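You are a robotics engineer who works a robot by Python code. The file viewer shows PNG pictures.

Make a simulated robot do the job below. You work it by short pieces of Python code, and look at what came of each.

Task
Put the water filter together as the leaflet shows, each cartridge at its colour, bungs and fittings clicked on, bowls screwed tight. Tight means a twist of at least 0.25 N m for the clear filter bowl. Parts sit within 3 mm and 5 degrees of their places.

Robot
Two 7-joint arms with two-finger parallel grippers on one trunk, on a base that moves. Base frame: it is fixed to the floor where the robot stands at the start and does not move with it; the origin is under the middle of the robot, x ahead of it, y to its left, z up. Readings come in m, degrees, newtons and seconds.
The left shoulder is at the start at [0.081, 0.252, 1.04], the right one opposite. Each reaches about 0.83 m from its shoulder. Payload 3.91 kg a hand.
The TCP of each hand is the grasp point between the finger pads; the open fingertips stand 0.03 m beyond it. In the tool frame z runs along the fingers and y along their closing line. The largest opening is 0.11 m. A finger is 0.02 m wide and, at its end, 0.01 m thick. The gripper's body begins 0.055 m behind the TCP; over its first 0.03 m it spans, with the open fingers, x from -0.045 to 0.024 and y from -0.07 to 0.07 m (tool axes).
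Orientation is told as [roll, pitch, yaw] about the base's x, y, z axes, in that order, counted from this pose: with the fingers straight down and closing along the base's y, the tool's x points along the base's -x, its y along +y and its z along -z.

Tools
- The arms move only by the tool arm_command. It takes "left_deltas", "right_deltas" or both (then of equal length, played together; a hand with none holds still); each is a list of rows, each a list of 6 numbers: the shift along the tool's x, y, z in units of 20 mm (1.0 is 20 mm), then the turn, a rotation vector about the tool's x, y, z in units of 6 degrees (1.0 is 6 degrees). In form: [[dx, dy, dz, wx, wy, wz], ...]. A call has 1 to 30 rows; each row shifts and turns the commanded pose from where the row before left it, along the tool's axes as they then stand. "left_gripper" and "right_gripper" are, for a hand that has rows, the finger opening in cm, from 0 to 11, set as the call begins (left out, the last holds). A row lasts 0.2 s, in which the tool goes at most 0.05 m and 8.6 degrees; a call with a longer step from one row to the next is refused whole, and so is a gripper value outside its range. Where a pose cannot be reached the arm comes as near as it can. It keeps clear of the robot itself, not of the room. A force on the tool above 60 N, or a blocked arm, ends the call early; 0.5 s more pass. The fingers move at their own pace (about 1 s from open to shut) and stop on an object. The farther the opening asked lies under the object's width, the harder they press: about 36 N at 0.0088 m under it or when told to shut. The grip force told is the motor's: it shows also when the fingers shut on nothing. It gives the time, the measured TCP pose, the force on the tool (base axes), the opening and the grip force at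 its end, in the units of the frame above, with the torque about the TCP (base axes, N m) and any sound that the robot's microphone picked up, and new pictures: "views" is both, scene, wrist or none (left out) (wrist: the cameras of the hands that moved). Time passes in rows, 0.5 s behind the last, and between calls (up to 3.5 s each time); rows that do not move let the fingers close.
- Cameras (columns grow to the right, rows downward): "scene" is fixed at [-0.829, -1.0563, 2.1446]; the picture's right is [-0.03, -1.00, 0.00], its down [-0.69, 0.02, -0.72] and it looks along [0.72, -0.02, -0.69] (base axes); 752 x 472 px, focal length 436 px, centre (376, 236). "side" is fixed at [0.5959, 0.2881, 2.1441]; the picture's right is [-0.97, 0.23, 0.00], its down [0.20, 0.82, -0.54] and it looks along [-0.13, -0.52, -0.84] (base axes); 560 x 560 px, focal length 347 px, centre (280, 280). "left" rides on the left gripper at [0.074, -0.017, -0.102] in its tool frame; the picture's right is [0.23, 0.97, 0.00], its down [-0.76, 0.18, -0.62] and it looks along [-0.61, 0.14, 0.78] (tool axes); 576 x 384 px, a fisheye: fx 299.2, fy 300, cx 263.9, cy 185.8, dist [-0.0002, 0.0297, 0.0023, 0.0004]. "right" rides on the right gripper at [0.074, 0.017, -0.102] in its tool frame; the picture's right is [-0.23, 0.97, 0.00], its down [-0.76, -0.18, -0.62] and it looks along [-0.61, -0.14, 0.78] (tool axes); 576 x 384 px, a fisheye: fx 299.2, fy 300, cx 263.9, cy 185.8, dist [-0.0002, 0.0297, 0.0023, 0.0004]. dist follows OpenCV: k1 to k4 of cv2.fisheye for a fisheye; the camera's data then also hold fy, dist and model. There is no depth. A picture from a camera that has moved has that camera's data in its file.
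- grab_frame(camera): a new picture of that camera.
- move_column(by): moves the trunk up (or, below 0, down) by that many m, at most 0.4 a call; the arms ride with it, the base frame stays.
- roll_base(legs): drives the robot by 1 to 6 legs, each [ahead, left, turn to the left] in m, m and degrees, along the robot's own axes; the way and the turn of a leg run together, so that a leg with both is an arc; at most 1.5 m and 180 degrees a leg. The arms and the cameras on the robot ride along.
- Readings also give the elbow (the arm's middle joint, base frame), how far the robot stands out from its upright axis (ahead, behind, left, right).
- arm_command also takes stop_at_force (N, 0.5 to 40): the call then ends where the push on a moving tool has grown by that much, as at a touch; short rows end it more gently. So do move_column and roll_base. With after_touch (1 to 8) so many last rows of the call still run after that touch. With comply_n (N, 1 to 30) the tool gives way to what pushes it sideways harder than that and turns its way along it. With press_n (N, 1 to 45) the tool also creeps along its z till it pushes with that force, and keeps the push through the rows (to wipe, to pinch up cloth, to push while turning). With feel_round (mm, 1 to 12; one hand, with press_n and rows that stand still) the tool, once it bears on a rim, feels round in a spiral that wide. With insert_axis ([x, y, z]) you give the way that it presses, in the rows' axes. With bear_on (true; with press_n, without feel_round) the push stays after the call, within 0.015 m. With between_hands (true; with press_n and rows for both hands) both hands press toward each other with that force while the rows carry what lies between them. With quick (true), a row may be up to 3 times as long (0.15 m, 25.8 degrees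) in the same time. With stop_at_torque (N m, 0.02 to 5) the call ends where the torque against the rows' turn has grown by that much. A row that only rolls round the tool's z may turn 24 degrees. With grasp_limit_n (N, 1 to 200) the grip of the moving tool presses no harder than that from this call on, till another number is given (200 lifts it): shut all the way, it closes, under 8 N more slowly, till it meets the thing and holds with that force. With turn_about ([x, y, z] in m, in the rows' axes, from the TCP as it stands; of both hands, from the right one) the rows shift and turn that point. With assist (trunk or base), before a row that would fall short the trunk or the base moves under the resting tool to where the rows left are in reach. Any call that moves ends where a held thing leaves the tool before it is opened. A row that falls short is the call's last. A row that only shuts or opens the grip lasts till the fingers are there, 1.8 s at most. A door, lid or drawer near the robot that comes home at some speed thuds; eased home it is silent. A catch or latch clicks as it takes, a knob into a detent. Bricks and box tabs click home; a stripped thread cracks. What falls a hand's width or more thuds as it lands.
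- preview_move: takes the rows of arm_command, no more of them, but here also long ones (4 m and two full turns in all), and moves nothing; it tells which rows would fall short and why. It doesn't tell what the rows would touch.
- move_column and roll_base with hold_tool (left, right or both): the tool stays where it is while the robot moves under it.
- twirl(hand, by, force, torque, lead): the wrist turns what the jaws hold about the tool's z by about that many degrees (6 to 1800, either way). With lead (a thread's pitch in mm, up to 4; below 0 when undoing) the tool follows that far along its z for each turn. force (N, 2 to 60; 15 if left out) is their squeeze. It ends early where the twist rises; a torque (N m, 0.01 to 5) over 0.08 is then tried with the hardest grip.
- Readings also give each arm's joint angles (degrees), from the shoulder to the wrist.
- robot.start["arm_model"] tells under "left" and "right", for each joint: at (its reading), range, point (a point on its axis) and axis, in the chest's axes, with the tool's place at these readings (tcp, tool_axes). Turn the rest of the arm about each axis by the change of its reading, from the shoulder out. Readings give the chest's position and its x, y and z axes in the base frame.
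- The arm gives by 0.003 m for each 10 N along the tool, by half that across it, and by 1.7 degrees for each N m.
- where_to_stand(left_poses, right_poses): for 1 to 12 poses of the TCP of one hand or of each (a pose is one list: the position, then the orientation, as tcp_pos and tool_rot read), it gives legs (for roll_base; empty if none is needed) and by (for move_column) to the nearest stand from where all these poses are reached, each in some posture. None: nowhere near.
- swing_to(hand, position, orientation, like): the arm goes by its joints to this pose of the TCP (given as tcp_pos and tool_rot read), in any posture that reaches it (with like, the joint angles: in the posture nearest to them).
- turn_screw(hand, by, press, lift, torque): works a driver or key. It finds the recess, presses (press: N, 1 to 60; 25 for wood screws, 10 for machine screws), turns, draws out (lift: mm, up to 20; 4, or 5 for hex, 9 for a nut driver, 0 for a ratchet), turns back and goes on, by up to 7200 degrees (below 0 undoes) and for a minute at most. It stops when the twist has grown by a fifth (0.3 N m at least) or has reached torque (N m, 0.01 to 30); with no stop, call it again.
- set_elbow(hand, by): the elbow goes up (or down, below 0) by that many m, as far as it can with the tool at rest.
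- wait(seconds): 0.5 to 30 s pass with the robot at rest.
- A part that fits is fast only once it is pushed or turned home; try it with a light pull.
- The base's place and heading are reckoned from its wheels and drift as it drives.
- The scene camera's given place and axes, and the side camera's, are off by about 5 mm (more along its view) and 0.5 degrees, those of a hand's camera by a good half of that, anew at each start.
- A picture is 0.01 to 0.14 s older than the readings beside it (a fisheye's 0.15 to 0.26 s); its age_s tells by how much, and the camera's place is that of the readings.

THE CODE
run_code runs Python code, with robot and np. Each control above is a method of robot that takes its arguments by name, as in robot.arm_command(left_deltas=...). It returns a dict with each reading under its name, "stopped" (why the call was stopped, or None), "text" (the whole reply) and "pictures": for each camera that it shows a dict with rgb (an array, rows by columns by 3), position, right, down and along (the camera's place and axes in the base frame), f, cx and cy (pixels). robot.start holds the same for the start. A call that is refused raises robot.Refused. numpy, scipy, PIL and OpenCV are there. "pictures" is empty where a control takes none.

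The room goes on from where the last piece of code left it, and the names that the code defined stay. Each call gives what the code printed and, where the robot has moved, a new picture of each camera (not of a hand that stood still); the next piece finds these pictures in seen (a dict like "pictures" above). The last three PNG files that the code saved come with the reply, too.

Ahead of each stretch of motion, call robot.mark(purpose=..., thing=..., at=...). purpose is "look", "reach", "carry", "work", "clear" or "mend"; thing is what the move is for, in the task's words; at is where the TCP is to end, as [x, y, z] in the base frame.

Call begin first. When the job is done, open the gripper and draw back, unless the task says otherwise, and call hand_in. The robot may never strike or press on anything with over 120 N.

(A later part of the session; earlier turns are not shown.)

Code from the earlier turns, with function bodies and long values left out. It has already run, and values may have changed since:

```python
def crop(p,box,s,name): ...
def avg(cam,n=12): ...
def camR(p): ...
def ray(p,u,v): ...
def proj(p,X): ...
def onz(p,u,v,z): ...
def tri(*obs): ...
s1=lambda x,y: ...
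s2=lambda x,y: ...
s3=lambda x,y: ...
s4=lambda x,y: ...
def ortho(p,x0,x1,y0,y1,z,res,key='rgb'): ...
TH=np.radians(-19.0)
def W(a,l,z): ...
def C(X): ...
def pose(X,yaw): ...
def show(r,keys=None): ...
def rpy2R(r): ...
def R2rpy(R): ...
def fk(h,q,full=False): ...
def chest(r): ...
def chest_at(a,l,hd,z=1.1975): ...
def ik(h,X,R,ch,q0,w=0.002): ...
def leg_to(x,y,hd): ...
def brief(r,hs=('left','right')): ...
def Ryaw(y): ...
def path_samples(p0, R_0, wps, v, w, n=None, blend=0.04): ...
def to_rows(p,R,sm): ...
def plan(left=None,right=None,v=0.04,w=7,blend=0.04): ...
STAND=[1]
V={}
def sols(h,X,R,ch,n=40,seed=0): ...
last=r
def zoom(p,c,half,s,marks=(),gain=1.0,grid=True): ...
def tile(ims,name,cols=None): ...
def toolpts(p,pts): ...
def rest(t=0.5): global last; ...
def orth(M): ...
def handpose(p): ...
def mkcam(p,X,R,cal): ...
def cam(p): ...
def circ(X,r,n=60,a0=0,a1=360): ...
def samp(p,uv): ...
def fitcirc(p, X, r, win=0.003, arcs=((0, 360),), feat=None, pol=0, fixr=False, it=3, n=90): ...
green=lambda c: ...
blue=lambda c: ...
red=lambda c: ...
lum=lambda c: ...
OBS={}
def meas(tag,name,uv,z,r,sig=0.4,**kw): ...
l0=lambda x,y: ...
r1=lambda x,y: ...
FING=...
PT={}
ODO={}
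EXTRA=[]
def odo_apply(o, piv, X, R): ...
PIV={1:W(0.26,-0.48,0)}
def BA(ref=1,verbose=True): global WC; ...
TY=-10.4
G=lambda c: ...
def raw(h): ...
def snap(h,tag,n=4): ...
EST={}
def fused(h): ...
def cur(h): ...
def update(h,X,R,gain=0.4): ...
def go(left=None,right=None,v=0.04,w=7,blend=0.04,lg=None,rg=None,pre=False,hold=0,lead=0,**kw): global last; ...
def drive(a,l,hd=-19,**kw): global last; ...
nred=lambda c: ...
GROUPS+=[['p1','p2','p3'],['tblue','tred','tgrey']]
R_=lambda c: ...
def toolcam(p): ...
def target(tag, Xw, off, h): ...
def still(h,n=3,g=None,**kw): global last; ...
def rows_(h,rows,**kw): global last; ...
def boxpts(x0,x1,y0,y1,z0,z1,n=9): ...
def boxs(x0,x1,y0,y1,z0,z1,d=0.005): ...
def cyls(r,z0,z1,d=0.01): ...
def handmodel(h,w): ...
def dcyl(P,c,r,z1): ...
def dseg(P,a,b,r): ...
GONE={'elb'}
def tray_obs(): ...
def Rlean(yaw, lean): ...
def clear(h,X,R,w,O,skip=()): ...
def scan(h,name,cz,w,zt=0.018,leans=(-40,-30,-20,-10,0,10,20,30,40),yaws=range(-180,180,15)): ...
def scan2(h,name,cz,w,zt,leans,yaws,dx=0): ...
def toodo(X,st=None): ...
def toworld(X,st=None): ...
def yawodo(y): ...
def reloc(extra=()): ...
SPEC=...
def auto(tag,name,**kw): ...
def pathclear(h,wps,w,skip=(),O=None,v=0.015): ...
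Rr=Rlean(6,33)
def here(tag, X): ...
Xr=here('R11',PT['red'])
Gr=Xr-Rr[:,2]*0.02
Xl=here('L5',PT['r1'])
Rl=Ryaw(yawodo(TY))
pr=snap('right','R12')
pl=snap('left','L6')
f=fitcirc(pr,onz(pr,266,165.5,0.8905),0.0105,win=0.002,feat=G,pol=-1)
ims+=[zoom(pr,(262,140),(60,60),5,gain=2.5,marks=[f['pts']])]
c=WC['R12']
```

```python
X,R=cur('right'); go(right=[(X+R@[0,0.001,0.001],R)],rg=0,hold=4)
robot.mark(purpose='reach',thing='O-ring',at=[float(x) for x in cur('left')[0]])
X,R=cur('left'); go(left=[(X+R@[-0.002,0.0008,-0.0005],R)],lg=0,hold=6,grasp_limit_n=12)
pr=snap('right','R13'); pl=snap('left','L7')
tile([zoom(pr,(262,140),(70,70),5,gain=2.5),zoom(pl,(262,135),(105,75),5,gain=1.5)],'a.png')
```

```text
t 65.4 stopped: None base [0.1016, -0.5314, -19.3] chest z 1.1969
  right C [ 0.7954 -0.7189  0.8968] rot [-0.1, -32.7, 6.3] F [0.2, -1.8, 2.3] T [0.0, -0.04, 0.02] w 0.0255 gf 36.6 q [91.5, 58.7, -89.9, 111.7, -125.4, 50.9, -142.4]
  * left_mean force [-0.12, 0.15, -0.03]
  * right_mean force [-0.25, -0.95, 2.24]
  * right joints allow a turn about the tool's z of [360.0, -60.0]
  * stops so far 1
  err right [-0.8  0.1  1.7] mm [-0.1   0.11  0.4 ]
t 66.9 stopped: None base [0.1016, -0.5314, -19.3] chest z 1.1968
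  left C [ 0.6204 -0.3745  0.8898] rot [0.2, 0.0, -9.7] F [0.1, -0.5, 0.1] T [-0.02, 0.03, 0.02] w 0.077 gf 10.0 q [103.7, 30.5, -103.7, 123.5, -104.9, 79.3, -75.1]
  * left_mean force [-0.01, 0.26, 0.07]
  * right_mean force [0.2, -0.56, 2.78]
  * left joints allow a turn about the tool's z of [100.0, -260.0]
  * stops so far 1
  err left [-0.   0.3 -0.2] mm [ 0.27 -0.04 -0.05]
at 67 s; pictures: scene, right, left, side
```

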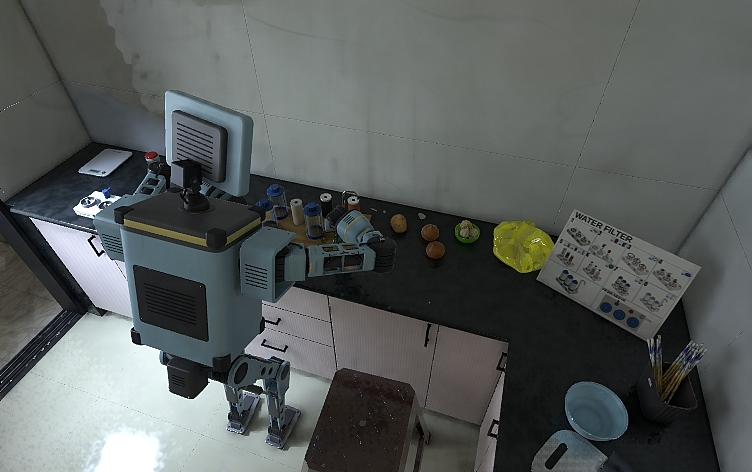

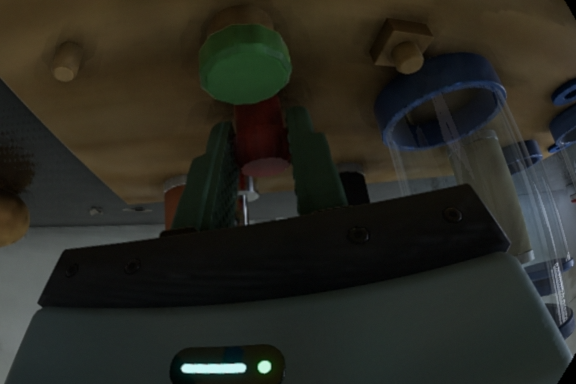

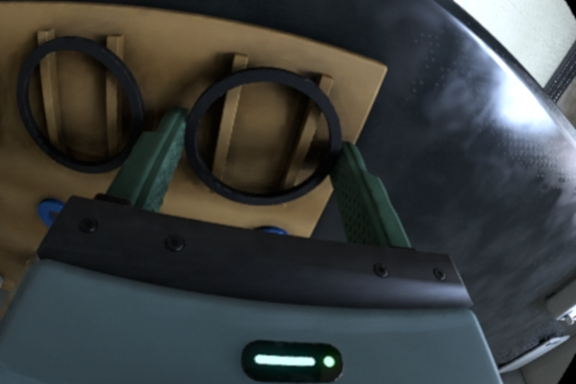

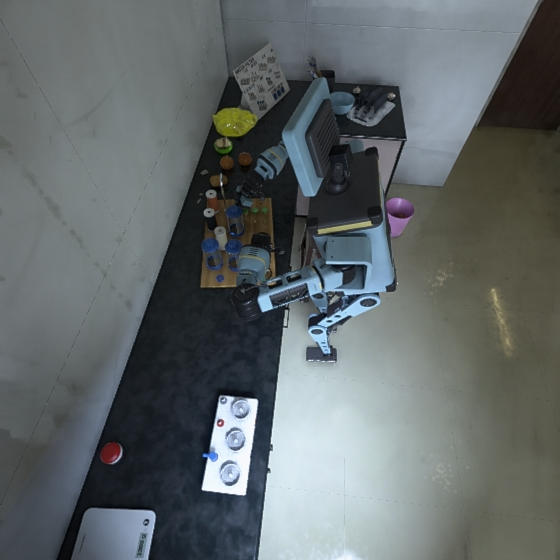

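```python
GONE|={'red','r1'}
robot.mark(purpose='carry',thing='red cap fitting and O-ring',at=[float(x) for x in W(0.675,0.253,0.93)])
Xr,Rr=cur('right'); Xl,Rl=cur('left')
Rw=[(Xr+[0,0,0.035],Rr),(Xr+[0,0,0.05]-Rr[:,2]*0.04,Rr),(W(0.66,-0.68,1.075),Rr)]
Lw=[(Xl+[0,0,0.04],Rl),(W(0.645,-0.17,1.03),Ryaw(-19))]
print(pathclear('right',Rw,0.026),pathclear('left',Lw,0.078))
r=go(left=Lw,right=Rw,pre=True,v=0.025,blend=0.012)
assert 'short' not in r['text']
go(left=Lw,right=Rw,v=0.025,blend=0.012)
assert last['right_grip_width']>0.02 and last['left_grip_width']>0.07 and not last['stopped']
def trip(a,l,hd=-19):
    drive(a,l,hd); rest(1.0); EST.clear()
trip(0.275,0.13)
pr=snap('right','R14'); pl=snap('left','L8')
tile([zoom(pl,(200,110),(200,110),4)],'a.png')
```

```text
((0.0125, 'bowl3'), (0.0979, 'bowl3')) ((0.0112, 'r2'), (0.1792, 'g1'))
13 rows: right hand would fall short: row 13 (row 13: joint 4 at its end (1 is at the shoulder); short by 0.006 m and 0.0 degrees; the last pose is in reach with the trunk moved by 0.05 m; with assist the robot looks for a place from which the rows are in reach)
Traceback (most recent call last):
  File "code46", line 9, in <module>
    assert 'short' not in r['text']
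           ^^^^^^^^^^^^^^^^^^^^^^^^
AssertionError
at 67 s; pictures: scene, side
```

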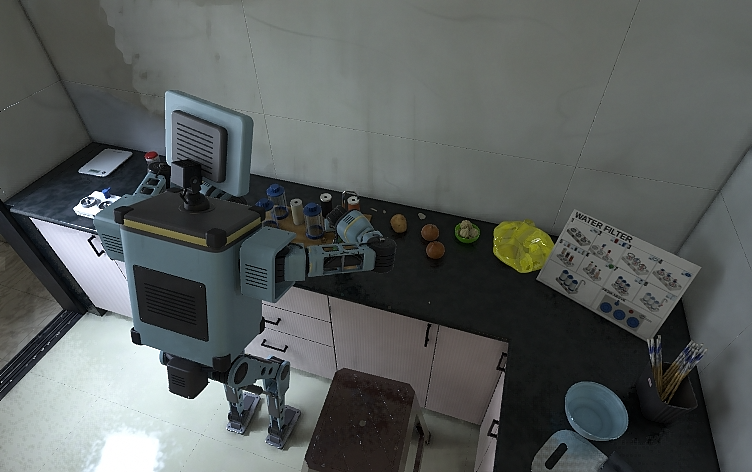

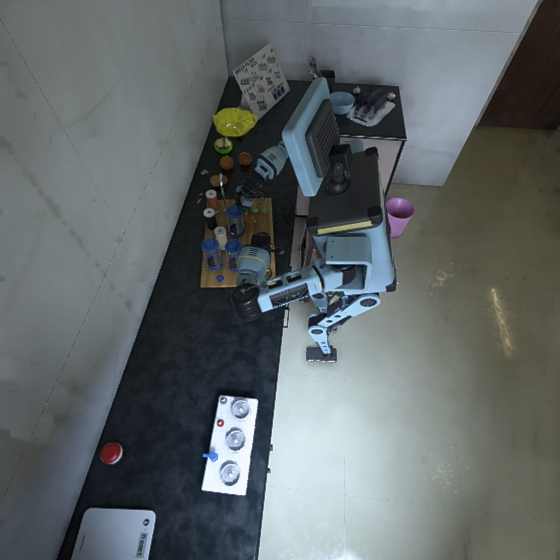

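```python
Rw=[(Xr+[0,0,0.035],Rr),(Xr+[0,0,0.05]-Rr[:,2]*0.04,Rr),(W(0.74,-0.71,1.095),Rr)]
print(pathclear('right',Rw,0.026))
r=go(left=Lw,right=Rw,pre=True,v=0.025,blend=0.012)
assert 'short' not in r['text']
go(left=Lw,right=Rw,v=0.025,blend=0.012)
assert last['right_grip_width']>0.02 and last['left_grip_width']>0.07 and not last['stopped']
def trip(a,l,hd=-19):
    drive(a,l,hd); rest(1.0); EST.clear()
trip(0.275,0.13)
pr=snap('right','R14'); pl=snap('left','L8')
tile([zoom(pl,(200,110),(200,110),4)],'a.png')
```

```text
((0.0125, 'bowl3'), (0.0752, 'tap'))
13 rows: every row is in reach
t 70.0 stopped: None base [0.1016, -0.5314, -19.3] chest z 1.1953
  left C [ 0.6455 -0.169   1.0313] rot [-0.3, 0.0, -18.7] F [0.0, 0.0, -0.5] T [0.0, -0.02, -0.02] w 0.0772 gf 10.5 q [120.5, 69.1, -94.5, 129.4, -84.5, 91.1, -119.2]
  right C [ 0.7398 -0.71    1.0949] rot [0.0, -32.6, 6.3] F [-0.6, -0.2, 0.1] T [0.04, 0.02, -0.01] w 0.0255 gf 36.0 q [112.6, 65.1, -78.9, 127.7, -101.9, 73.5, -141.2]
  * left joints allow a turn about the tool's z of [50.0, -290.0]
  * right joints allow a turn about the tool's z of [310.0, -30.0]
  * stops so far 1
  err left [-0.1  0.8  1.3] mm [-0.24  0.06  0.24]
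  err right [-0.3 -0.1 -0.2] mm [0.03 0.22 0.27]
leg [0.004 0.599 0.3  ]
t 75.5 stopped: None base [0.307, 0.0175, -19.4] chest z 1.1961
  left C [0.6527 0.4181 1.031 ] rot [-0.2, 0.0, -18.4] F [-0.1, 0.1, 0.6] T [-0.03, -0.01, -0.04] w 0.0772 gf 10.9 q [120.5, 69.1, -94.5, 129.5, -84.6, 91.0, -119.1]
  right C [ 0.7499 -0.1225  1.0943] rot [-0.1, -32.7, 6.8] F [-0.1, 0.4, 0.0] T [0.01, -0.03, 0.01] w 0.0255 gf 36.0 q [112.6, 65.1, -78.9, 127.6, -101.9, 73.4, -141.2]
  * stops so far 1
at 77 s; pictures: scene, right, left, side, a.png
```

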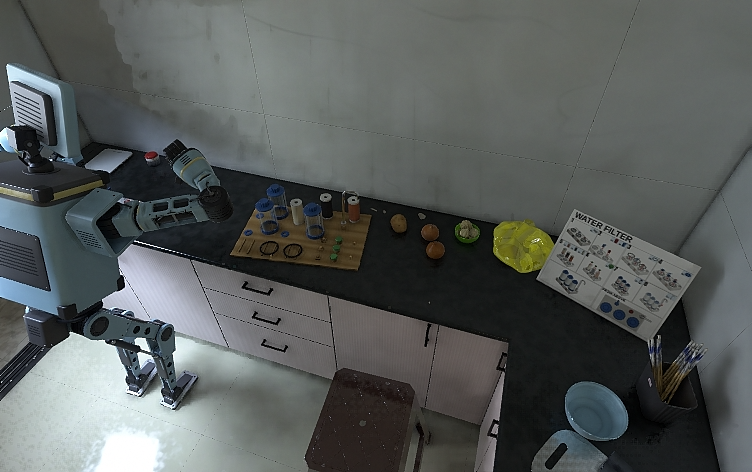

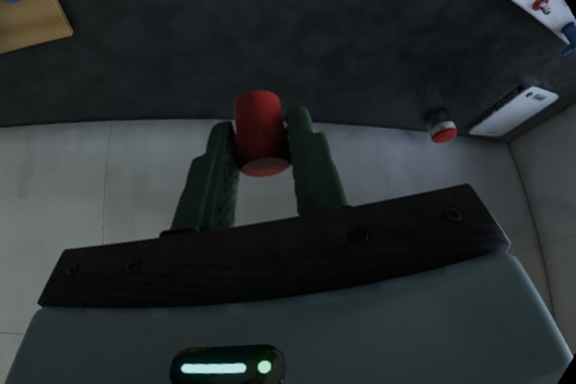

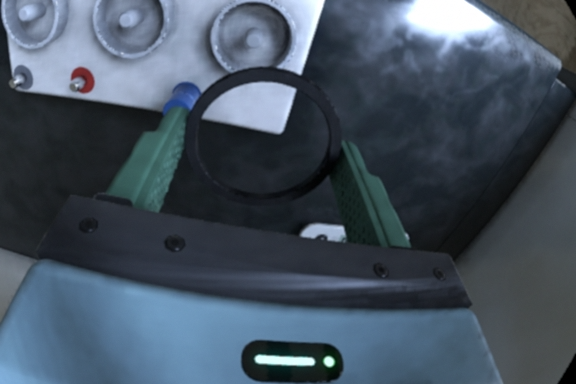

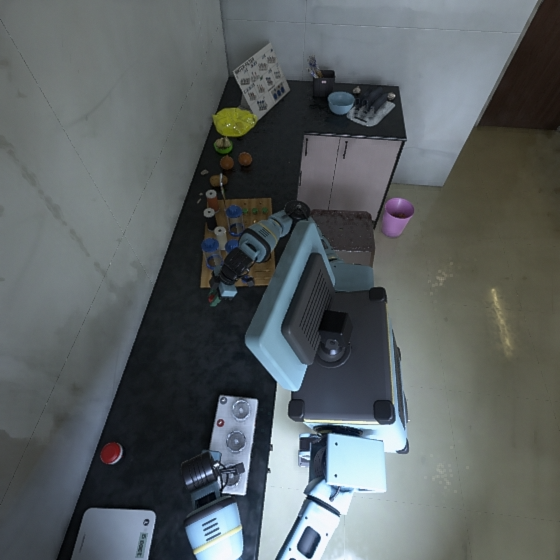

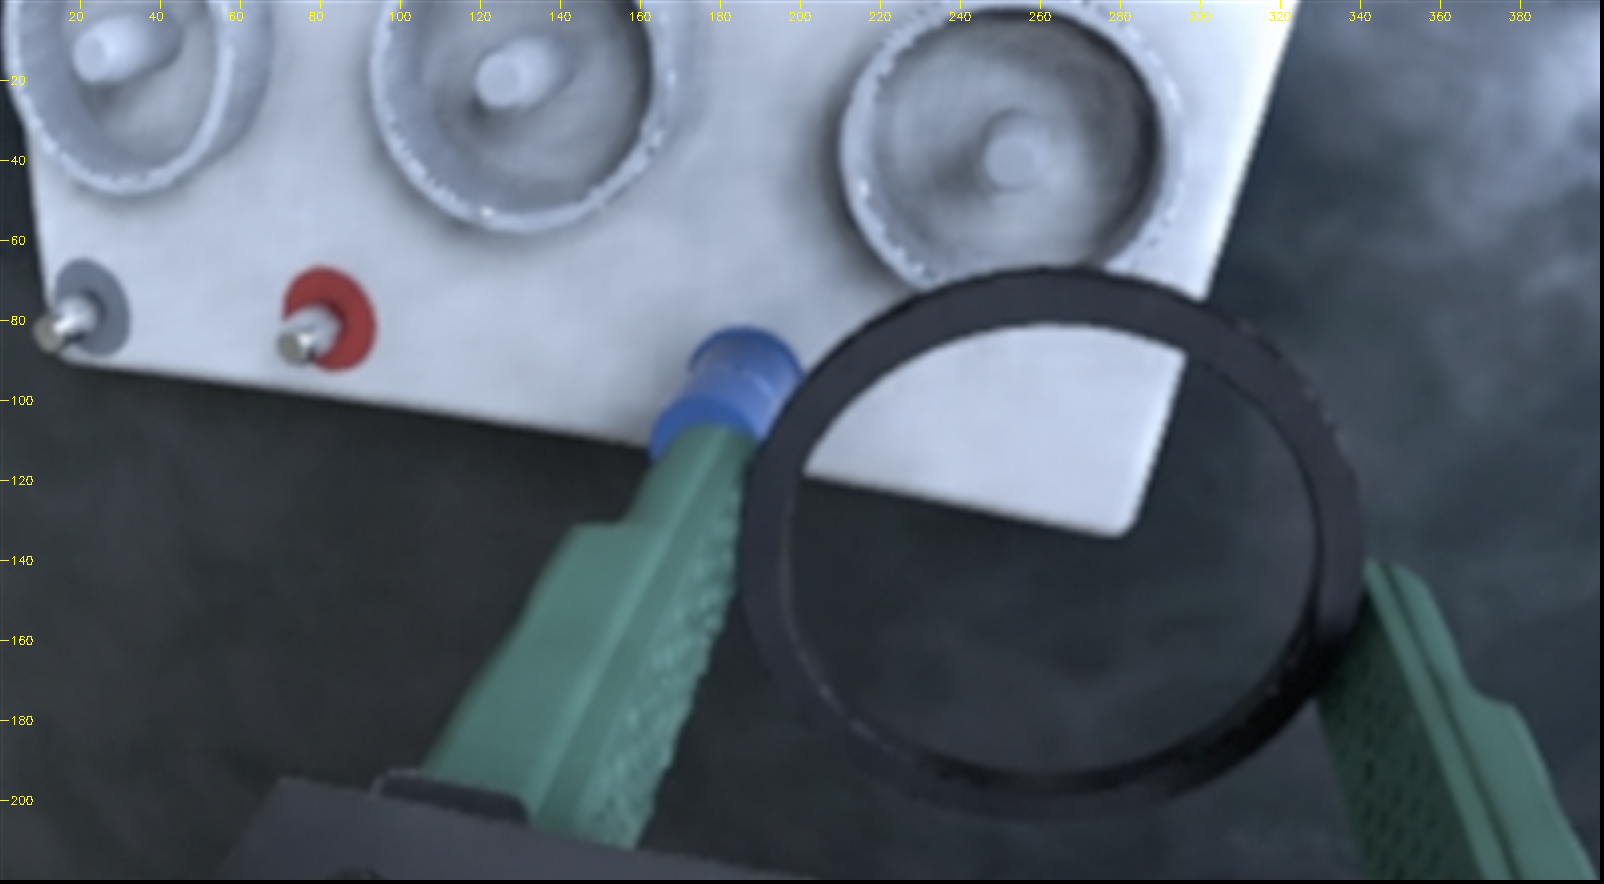

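```python
reloc([('L8','sred',82,79.5),('L8','p1',253,39.5),('L8','p2',124.5,20),('L8','p3',23.5,14.5)])
SPEC['n']=dict(r=0.0285,win=0.0015,feat=lum,pol=1,sig=0.5)
SPEC['sred']=dict(r=0.0132,win=0.0015,feat=G,pol=1); SPEC['sgrey']=dict(r=0.0132,win=0.0015,feat=lum,pol=1)
for i in '123':
    PT['n'+i]=np.r_[PT['p'+i][:2],0.908]; EXTRA.append(lambda g,i=i:(g('n'+i)-g('p'+i))[:2]/0.0003)
GROUPS.append(['n1','n2','n3'])
def visarc(tag,X,r,lo=2):
    # arcs of a circle that fall inside the picture
    p=cam(tag); an=np.arange(0,360,10); uv=proj(p,np.array(X)+r*np.c_[np.cos(np.radians(an)+TH),np.sin(np.radians(an)+TH),0*an])
    ok=(uv[:,0]>lo+3)&(uv[:,0]<570)&(uv[:,1]>lo+2); return [(a,a+10) for a,o,o2 in zip(an,ok,np.roll(ok,-1)) if o and o2]
def neck(tag,i,excl=(),**kw):
    X=toodo(PT['n%d'%i],V[tag]['stand']); arcs=[a for a in visarc(tag,X,0.03) if not any((a[0]-e0)%360<(e1-e0) for e0,e1 in excl)]
    return auto(tag,'n%d'%i,arcs=arcs,**kw)
ims=[auto('L8','sred',arcs=((0,250),),win=0.002),auto('L8','sgrey',arcs=((0,240),),win=0.002),neck('L8',1,excl=[(-50,50)]),neck('L8',2),neck('L8',3),neck('R6',2),neck('R6',3),neck('R7',2),neck('R9',3),neck('R9',2),neck('R9',1),neck('L2',1),neck('L2',2),neck('L2',3)]
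OBS['L8','p2']=(124.5,20,0.8); OBS['L8','tred']=(73.3,86.7,0.6); OBS['L8','p1']=(253,39.5,0.8)
tile(ims,'a.png',7)
BA(verbose=['sred','tred','n1','n2','n3','p1'])
```

```text
ODO 4 [ 0.002   0.0116 -0.0136] res [('L8', 'sred', [0.5, 0.5]), ('L8', 'p1', [-0.3, 0.2]), ('L8', 'p2', [0.2, -0.6]), ('L8', 'p3', [-0.3, -0.0])]
L8 sred C [0.685  0.2512 0.8889] r 0.0131 med 0.11 n 62
L8 sgrey C [0.6888 0.1768 0.8888] r 0.0132 med 0.12 n 60
L8 n1 C [0.6204 0.4026 0.908 ] r 0.0281 med 0.18 n 75
L8 n2 C [0.6201 0.305  0.908 ] r 0.0283 med 0.15 n 84
L8 n3 C [0.6195 0.2079 0.908 ] r 0.0284 med 0.16 n 64
R6 n2 C [0.6233 0.3028 0.908 ] r 0.0282 med 0.13 n 84
R6 n3 C [0.6224 0.2058 0.908 ] r 0.0281 med 0.18 n 128
R7 n2 C [0.6229 0.303  0.908 ] r 0.0279 med 0.09 n 100
R9 n3 C [0.6219 0.2006 0.908 ] r 0.0284 med 0.14 n 83
R9 n2 C [0.6229 0.2979 0.908 ] r 0.0284 med 0.13 n 100
R9 n1 C [0.6239 0.3958 0.908 ] r 0.0283 med 0.19 n 78
L2 n1 C [0.6237 0.4007 0.908 ] r 0.0281 med 0.21 n 141
L2 n2 C [0.6228 0.3033 0.908 ] r 0.0283 med 0.25 n 116
L2 n3 C [0.6216 0.206  0.908 ] r 0.0282 med 0.25 n 112
fingers right [-0.7  0.1 -0.3  0.6  0.1  0.5  0.5 -0.8  0.5 -0.3  1.   0.4 -0.8 -0.1  1.4 -1.1 -1.6  0.4]
fingers left [-0.1  0.2  0.3 -0.3 -0.7  0.4 -0.1  0.2  0.1 -0.8]
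left shift mm [ 0.1  0.1 -1.6] rot deg [-0.02 -0.23 -0.19] sd [0.5 0.4 0.8]
right shift mm [-6.1 -0.6  1.7] rot deg [ 0.1  -0.03 -0.05] sd [0.5 0.3 0.9]
fg [-0.0003 -0.0003] o0 [-0.0001  0.0058 -0.0005] {-3: array([-0.0068,  0.0021, -0.0056]), 2: array([ 0.0015,  0.0111, -0.004 ]), 3: array([-0.0066,  0.0036, -0.0152]), 4: array([ 0.0021,  0.0107, -0.0111])} cost 66.78255287739503 n 573
big: {}
sred [0.6847 0.2579 0.8889] [3.1 1.9 1. ]
tred [0.6848 0.258  0.9061] [3.1 1.9 1.1]
n1 [0.6224 0.4096 0.9054] [3.9 2.  1.1]
n2 [0.6211 0.3111 0.9054] [3.4 1.9 1.1]
n3 [0.6197 0.2129 0.9054] [3.  1.9 1.1]
p1 [0.6222 0.4095 0.9124] [3.9 2.  1.1]
at 77 s; pictures: a.png
```

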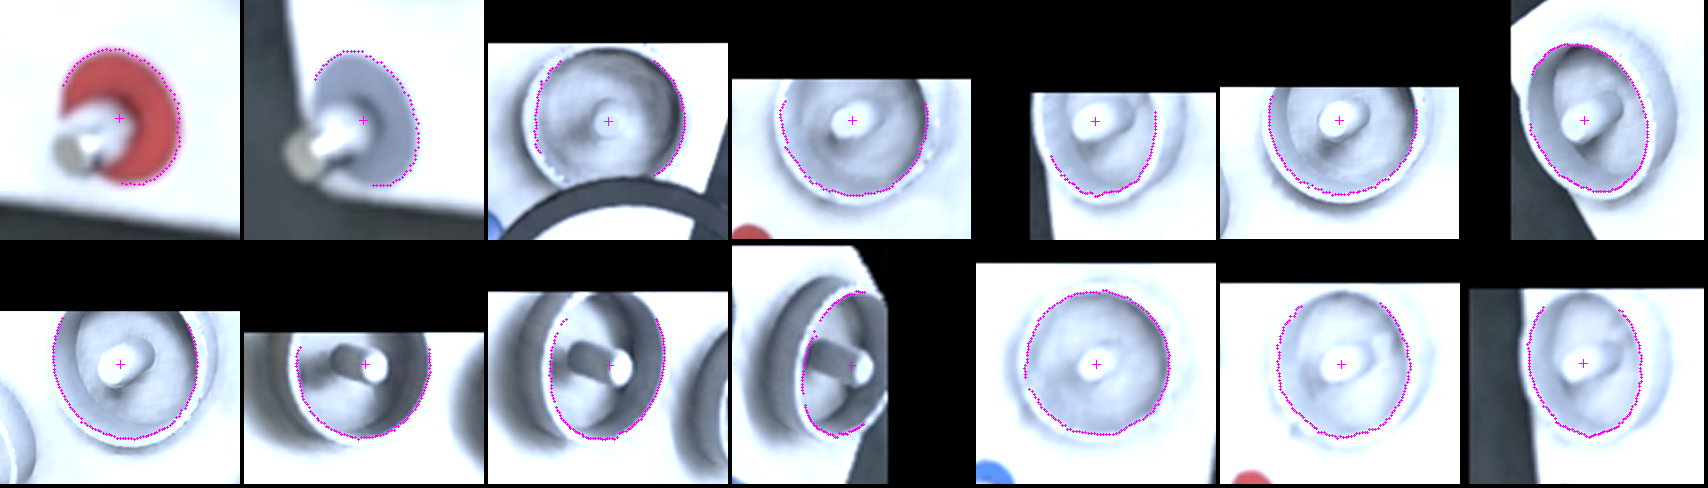

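```python
p=cam('R14'); T=p['tcp']
ft=fitcirc(p,onz(p,265,167,T[2]-0.006),0.0108,win=0.002,feat=lum,pol=-1); print('top',C(ft['X']-T),ft['r'])
fb=fitcirc(p,np.r_[ft['X'][:2],T[2]-0.0422],0.0112,win=0.003,feat=R_,pol=-1,arcs=((145,275),),fixr=True); print('bottom',C(fb['X']-T),fb['med'])
offR=p['R'].T@(np.r_[(ft['X'][:2]+fb['X'][:2])/2,fb['X'][2]]-T); print(offR)
Xs=toodo(PT['sred']); Rr=Rlean(6,32.7); Gs=Xs-Rr@offR
Rw=[(W(0.69,0.17,1.03),Rr),(Gs+[0,0,0.045],Rr)]
r=go(right=Rw,pre=True,v=0.035)
assert 'short' not in r['text']
go(right=Rw,v=0.035)
p2=snap('right','R15')
tile([zoom(p,(260,135),(45,55),7,gain=2.5,marks=[ft['pts'],fb['pts']]),zoom(p2,(260,80),(70,80),5,marks=[proj(p2,circ(Xs,0.0132))])],'a.png')
```

```text
top [ 0.0169  0.0067 -0.006 ] 0.012318051936056394
bottom [ 0.0145  0.0057 -0.0422] 0.11237830014266051
[ 0.0087 -0.0012  0.0446]
13 rows: every row is in reach
t 79.5 stopped: None base [0.3069, 0.0173, -19.4] chest z 1.1962
  right C [0.6697 0.2455 0.9768] rot [-0.2, -32.6, 6.2] F [-0.1, 0.1, -0.8] T [-0.01, -0.03, 0.02] w 0.0255 gf 36.0 q [104.3, -1.6, -94.0, 109.1, -130.4, 86.8, -92.8]
  * right joints allow a turn about the tool's z of [300.0, -90.0]
  * stops so far 1
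  err right [ 0.8 -0.5  0.6] mm [-0.19  0.05  0.08]
at 79 s; pictures: scene, right, side, a.png
```

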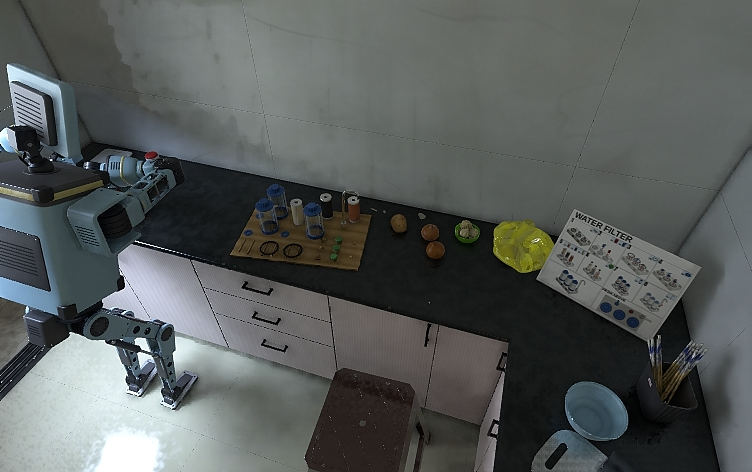

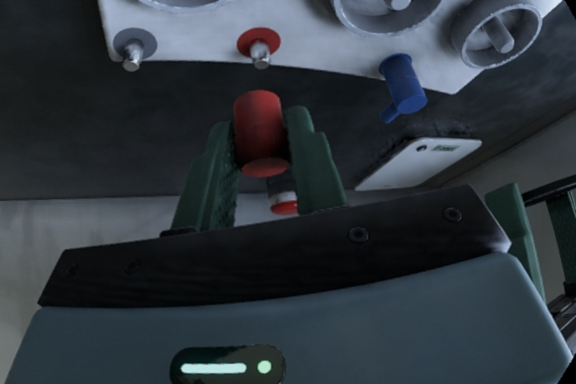

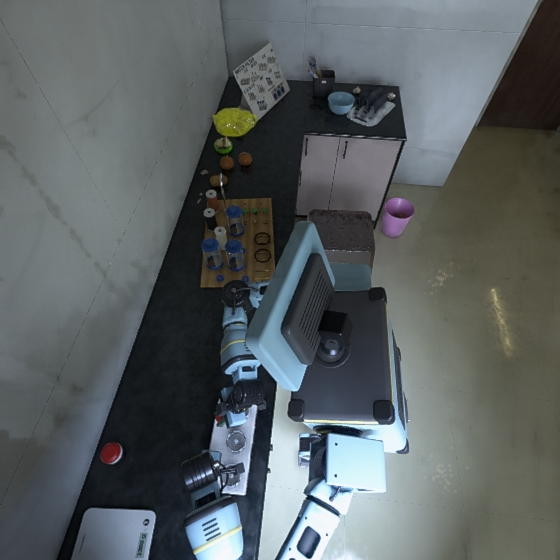

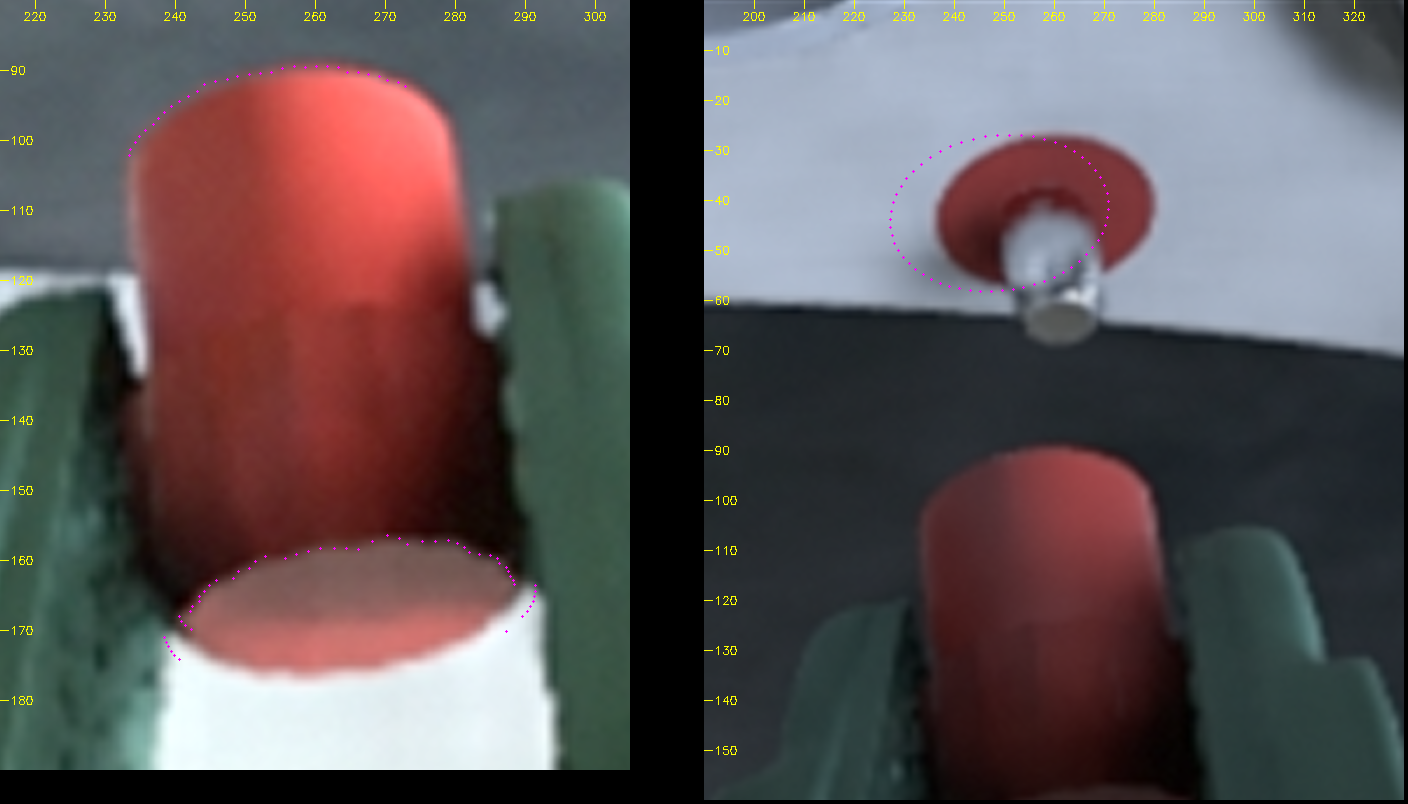

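```python
f=fitcirc(p2,onz(p2,258.5,42.5,0.8885),0.0132,win=0.002,arcs=((65,345),),feat=G,pol=1); print(C(f['X']),f['r'],f['med'],'tip',C(onz(p2,261,64.5,0.906)),'pred',C(Xs))
fg_=fitcirc(p2,onz(p2,135,43,0.8885),0.0132,win=0.002,arcs=((30,300),),feat=lum,pol=1); print(C(fg_['X']),fg_['r'],C(toodo(PT['sgrey'])))
offR=p['R'].T@(fb['X']-T); offR[1]=-0.001; print(offR)
Xs2=f['X']+(cur('right')[0]-p2['tcp']); Gs=Xs2-Rr@offR; print(C(Gs))
go(right=[(Gs+[0,0,0.023],Rr)],v=0.015)
go(right=[(Gs+[0,0,-0.001],Rr)],v=0.005,stop_at_force=5)
p3=snap('right','R16')
tile([zoom(p3,(260,115),(60,70),6,gain=1.3)],'a.png')
```

```text
[0.6845 0.2573 0.8885] 0.01329446593102279 0.06453538570368698 tip [0.6852 0.257  0.906 ] pred [0.6848 0.2516 0.8889]
[0.6883 0.1833 0.8885] 0.01332289146510555 [0.6886 0.1772 0.8889]
[ 0.0098 -0.001   0.0439]
[0.6696 0.2519 0.9304]
t 80.4 stopped: None base [0.3069, 0.0173, -19.4] chest z 1.1962
  right C [0.6685 0.2525 0.9526] rot [-0.1, -32.6, 6.2] F [0.3, 0.9, 0.3] T [-0.01, 0.03, 0.0] w 0.0255 gf 35.9 q [102.3, -2.8, -96.5, 106.9, -132.9, 84.9, -92.3]
  * right joints allow a turn about the tool's z of [290.0, -100.0]
  * stops so far 1
  err right [-0.4  0.7 -0.6] mm [-0.15  0.03  0.17]
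t 81.8 stopped: stopped in row 4 (right hand): the force on the tool changed by as much as was asked; the commanded pose now lies on the row's line, as far along as the tool got base [0.3069, 0.0173, -19.4] chest z 1.1961
  right C [0.6688 0.2525 0.948 ] rot [-0.1, -32.6, 6.2] F [-0.1, -1.1, 0.5] T [-0.03, 0.01, -0.01] w 0.0255 gf 35.4 q [102.0, -2.8, -97.1, 106.7, -133.5, 84.4, -92.1]
  * right joints allow a turn about the tool's z of [290.0, -100.0]
  * stops so far 1
  * stopped in row 4 (right hand) the force on the tool changed by as much as was asked; the commanded pose now lies on the row's line, as far along as the tool got
  err right [-1.   0.6 18.8] mm [-0.1   0.05  0.17]
at 82 s; pictures: scene, right, side, a.png
```

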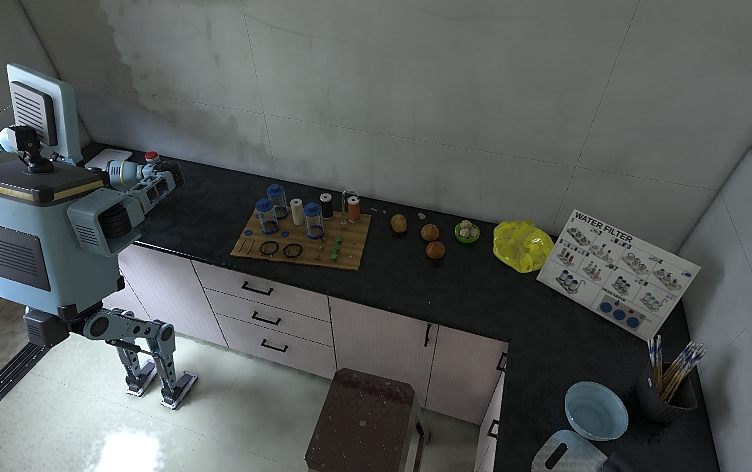

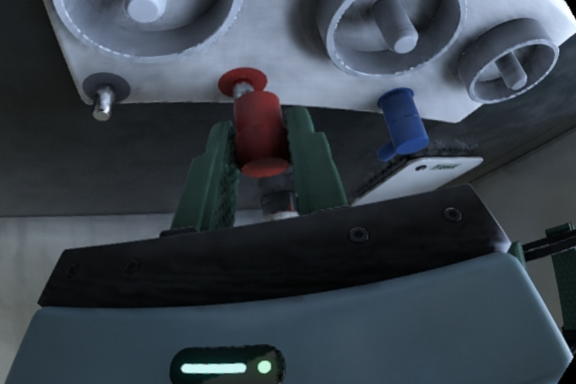

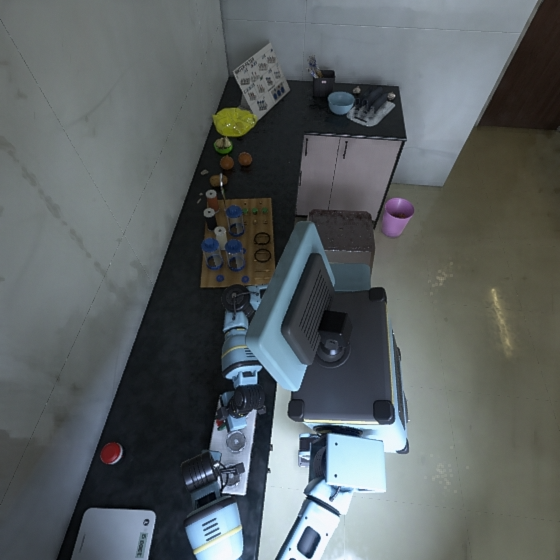

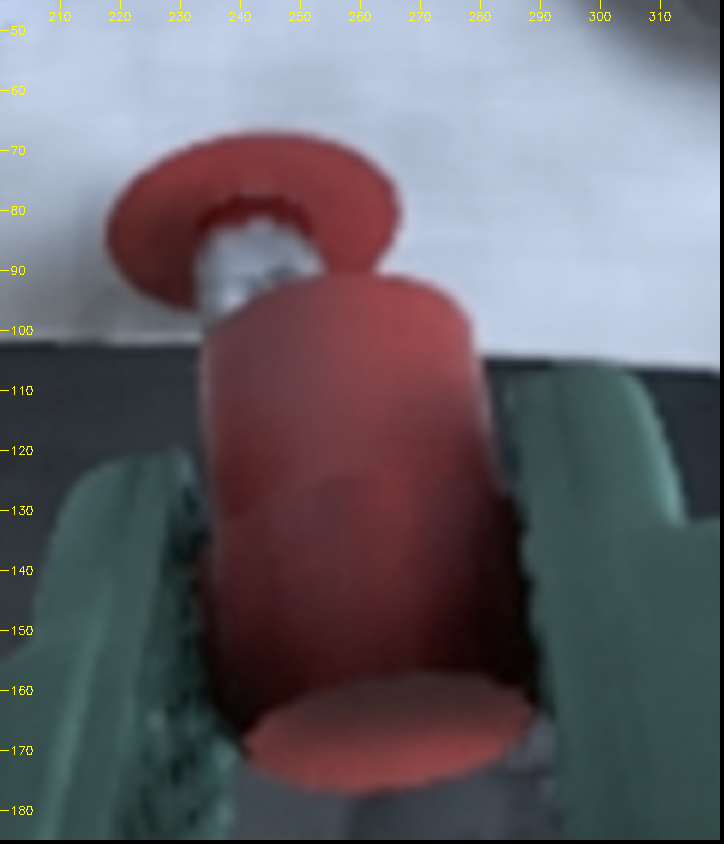

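```python
def snap(h,tag,n=4,settle=True):
    if settle and not SETTLED[0]==last['time_s']: rest(0.5); SETTLED[0]=last['time_s']
    p=avg(h,n); p['tcp'],p['R']=raw(h); p['hand']=h; p['tag']=tag; p['stand']=STAND[0]; p['width']=last[h+'_grip_width']; p['settled']=True; V[tag]=p; return cam(p)
SETTLED=[None]
p3=snap('right','R17'); brief(last,['right'])
f=fitcirc(p3,onz(p3,242.3,82,0.8885),0.0132,win=0.002,arcs=((125,315),),feat=G,pol=1); print(C(f['X']),f['r'],f['med'],'pred',C(Xs))
fg_=fitcirc(p3,onz(p3,106,88,0.8885),0.0132,win=0.002,arcs=((60,300),),feat=lum,pol=1); print(C(fg_['X']),fg_['r'],C(toodo(PT['sgrey'])))
fb2=fitcirc(p3,p3['tcp']+p3['R']@offR,0.0112,win=0.002,feat=G,pol=1,arcs=((150,200),),fixr=True)
print('cap bottom',C(p3['tcp']+p3['R']@offR),C(fb2['X']))
tile([zoom(p3,(260,115),(60,70),6,gain=1.3,marks=[f['pts'],proj(p3,circ(p3['tcp']+p3['R']@offR,0.0112,40))])],'a.png')
```

```text
t 82.3 stopped: None base [0.3069, 0.0173, -19.4] chest z 1.1962
  right C [0.6688 0.2525 0.948 ] rot [-0.1, -32.6, 6.2] F [-0.8, 0.0, 0.5] T [-0.01, 0.0, 0.01] w 0.0255 gf 35.6 q [102.0, -2.8, -97.1, 106.7, -133.5, 84.4, -92.1]
  * left_mean force [-0.46, -0.14, -0.01]
  * right_mean force [-0.07, 0.08, 0.42]
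  * stops so far 1
[0.6888 0.2538 0.8885] 0.013701237860547895 0.06615456869877787 pred [0.6848 0.2516 0.8889]
[0.6927 0.1775 0.8885] 0.013799598677298729 [0.6886 0.1772 0.8889]
cap bottom [0.6831 0.2581 0.9059] [0.6837 0.259  0.9059]
at 82 s; pictures: scene, side, a.png
```

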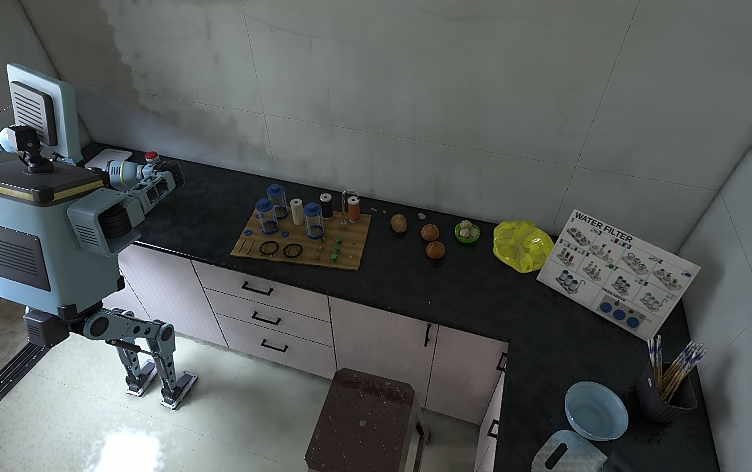

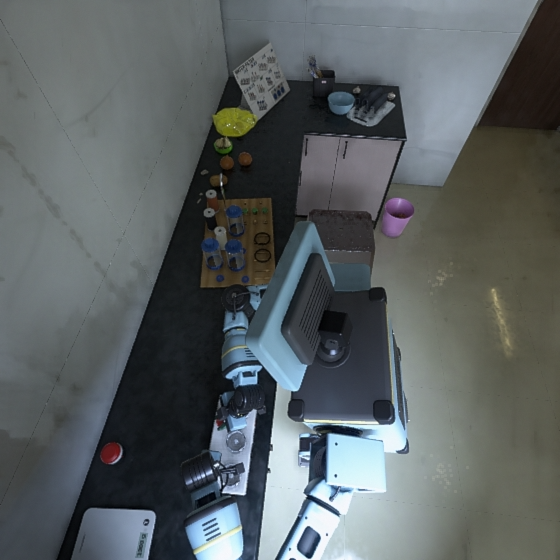

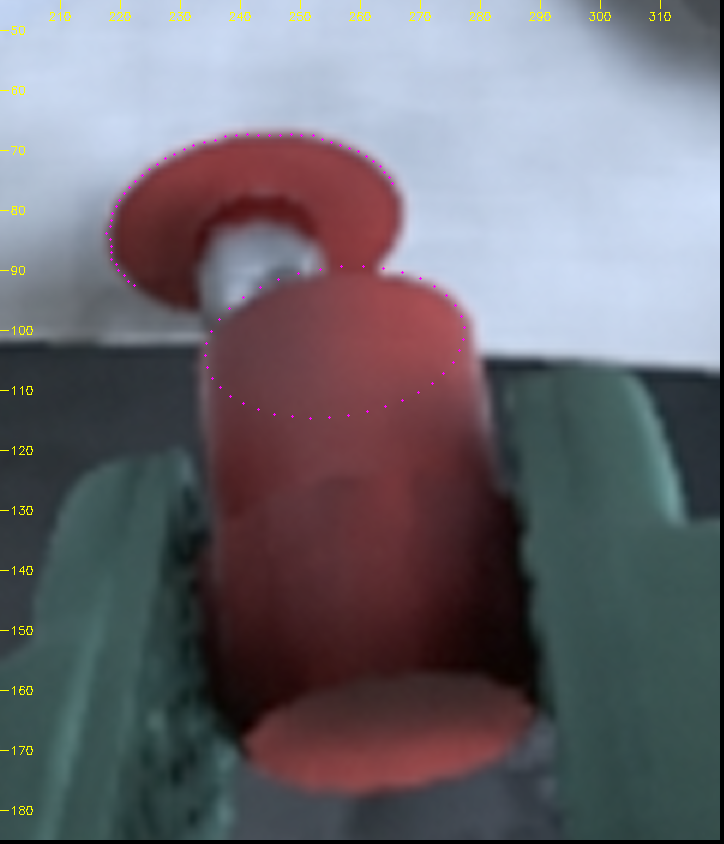

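```python
robot.mark(purpose='mend',thing='red cap fitting',at=[float(x) for x in Gs+W(0.003,-0.005,0)])
EST.pop('right',None); X,R=cur('right'); X1=X+W(0.0042,-0.0053,0)
go(right=[(X+[0,0,0.002],R),(X1+[0,0,0.002],R)],v=0.004,blend=0.001)
robot.mark(purpose='carry',thing='red cap fitting',at=[float(x) for x in X1-[0,0,0.018]])
go(right=[(X1-[0,0,0.020],R)],v=0.004,stop_at_force=5)
p3=snap('right','R18')
tile([zoom(p3,(260,115),(60,70),6,gain=1.3)],'a.png')
```

```text
t 83.2 stopped: None base [0.3069, 0.0173, -19.4] chest z 1.1962
  right C [0.6739 0.2468 0.9489] rot [-0.1, -32.6, 6.2] F [0.1, 0.0, 0.2] T [0.0, -0.02, -0.01] w 0.0255 gf 35.5 q [102.3, -1.7, -96.9, 107.1, -133.1, 84.0, -92.7]
  * right joints allow a turn about the tool's z of [290.0, -100.0]
  * stops so far 1
  err right [ 0.8  0.2 -0.8] mm [0.03 0.02 0.02]
t 85.4 stopped: stopped in row 7 (right hand): the force on the tool changed by as much as was asked; the commanded pose now lies on the row's line, as far along as the tool got base [0.3069, 0.0173, -19.4] chest z 1.1961
  right C [0.6745 0.2478 0.93  ] rot [0.0, -32.8, 6.1] F [4.0, 1.5, -2.4] T [0.03, -0.08, 0.02] w 0.0255 gf 35.9 q [100.7, -1.9, -99.0, 105.9, -135.5, 82.3, -92.1]
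  * right joints allow a turn about the tool's z of [290.0, -100.0]
  * heard snap
  * stops so far 1
  * stopped in row 7 (right hand) the force on the tool changed by as much as was asked; the commanded pose now lies on the row's line, as far along as the tool got
  err right [2.4 0.4 1.5] mm [ 0.1  -0.22 -0.09]
at 86 s; pictures: scene, right, side, a.png
```

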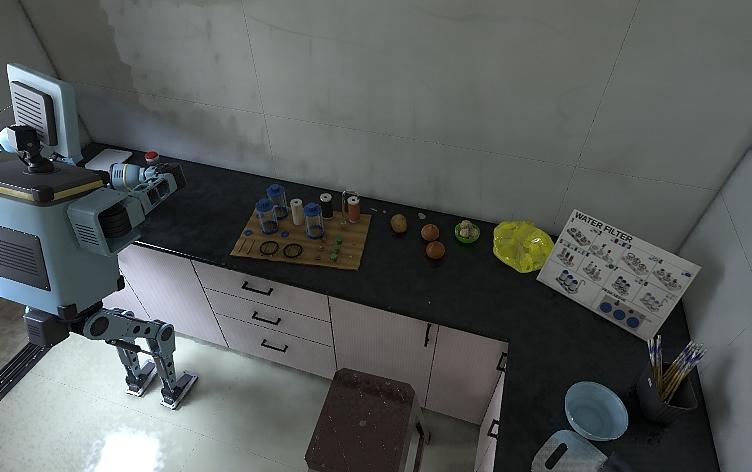

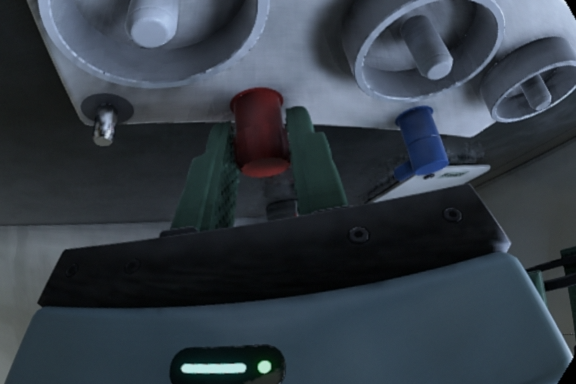

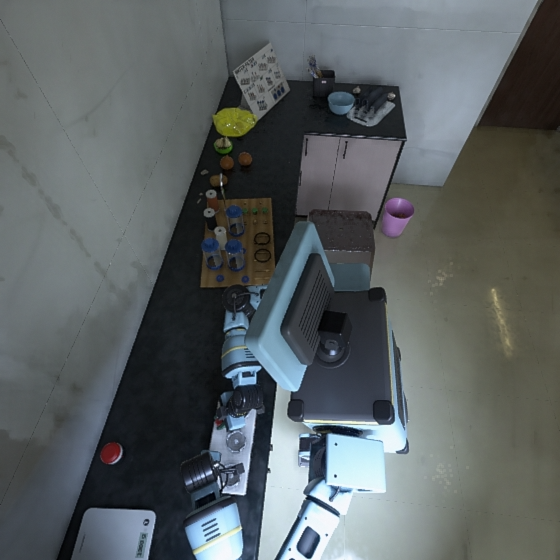

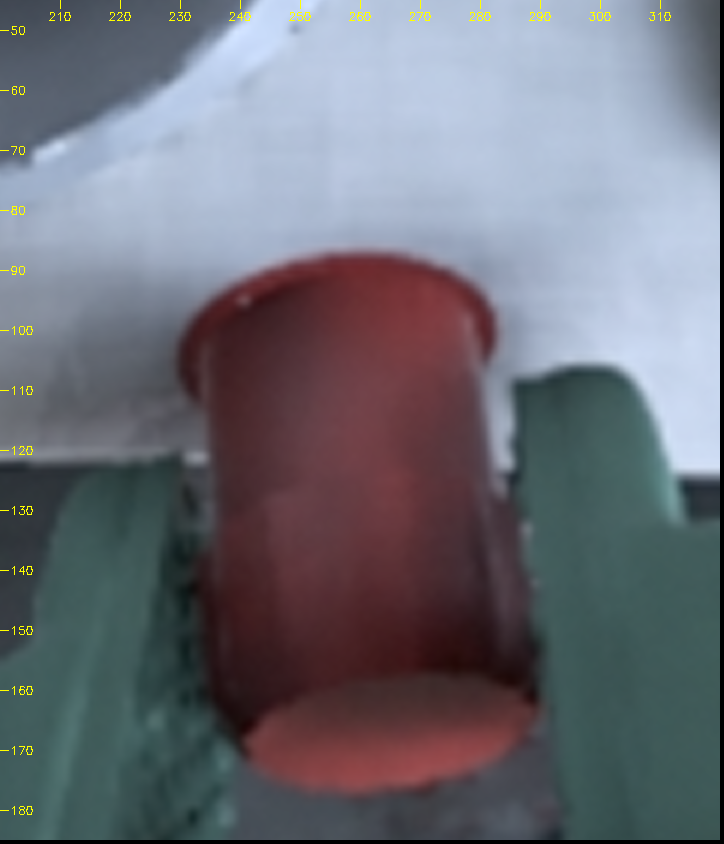

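```python
print('pull',last.get('right_mean force'))
def inhand_ring(tag,z=0.0252):
    pt=toolcam(V[tag]); f=fitcirc(pt,[0,0,-z],0.0392,win=0.003,feat=lum,pol=1); g=fitcirc(pt,f['X'],0.033,win=0.002,feat=lum,pol=-1)
    print('ring outer',f['X'],f['r'],f['med'],'inner',g['X'],g['r'],g['med']); return f,g,pt
f,g,pt=inhand_ring('L7'); 
offL=np.array([-(f['X'][0]+g['X'][0])/2,(f['X'][1]+g['X'][1])/2,0.0252])
robot.mark(purpose='clear',thing='red cap fitting',at=[float(x) for x in W(0.64,-0.02,1.06)])
X,R=cur('right'); Rl=Ryaw(-19)
Rw=[(X-R[:,2]*0.045+[0,0,0.01],R),(W(0.65,0.15,1.03),Rlean(-3,18)),(W(0.645,-0.02,1.06),Ryaw(TY))]
Gl=toodo(PT['n1'])-Rl@offL
Lw=[(Gl+[0,0,0.06],Rl),(Gl+[0,0,0.014],Rl)]
r=go(left=Lw,right=Rw,pre=True,v=0.03,blend=0.02)
assert 'short' not in r['text']
go(left=Lw,right=Rw,v=0.03,blend=0.02,rg=4.2,lead=2)
pl=snap('left','L9'); pr=snap('right','R19')
tile([zoom(pt,(262,135),(90,75),4.5,gain=1.5,marks=[f['pts'],g['pts']]),zoom(pl,(262,125),(90,75),5.5)],'a.png')
```

```text
pull [4.37, 2.4, -2.22]
ring outer [ 0.0008 -0.0002 -0.0252] 0.04018967616932495 0.26760874279384284 inner [-0.0003 -0.0004 -0.0252] 0.032369681969114 0.265874150952472
13 rows: every row is in reach
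t 90.4 stopped: None base [0.3069, 0.0174, -19.4] chest z 1.1958
  left C [0.6199 0.4029 0.9447] rot [-0.2, 0.0, -19.0] F [-1.1, -0.8, -0.1] T [0.01, -0.03, 0.04] w 0.0772 gf 10.3 q [109.6, 69.5, -99.9, 135.7, -98.5, 82.4, -113.1]
  right C [ 0.6429 -0.0208  1.0615] rot [0.5, 0.4, -10.4] F [0.1, -0.1, 0.4] T [0.0, 0.0, -0.01] w 0.0423 gf 0.1 q [109.9, 39.0, -76.2, 126.8, -82.5, 100.7, -100.2]
  * left joints allow a turn about the tool's z of [60.0, -280.0]
  * right joints allow a turn about the tool's z of [270.0, -70.0]
  * stops so far 1
  err left [-0.2  0.   0.1] mm [-0.16  0.11 -0.06]
  err right [-1.5 -1.3  0.9] mm [ 0.54  0.31 -0.02]
at 91 s; pictures: scene, right, left, side, a.png
```

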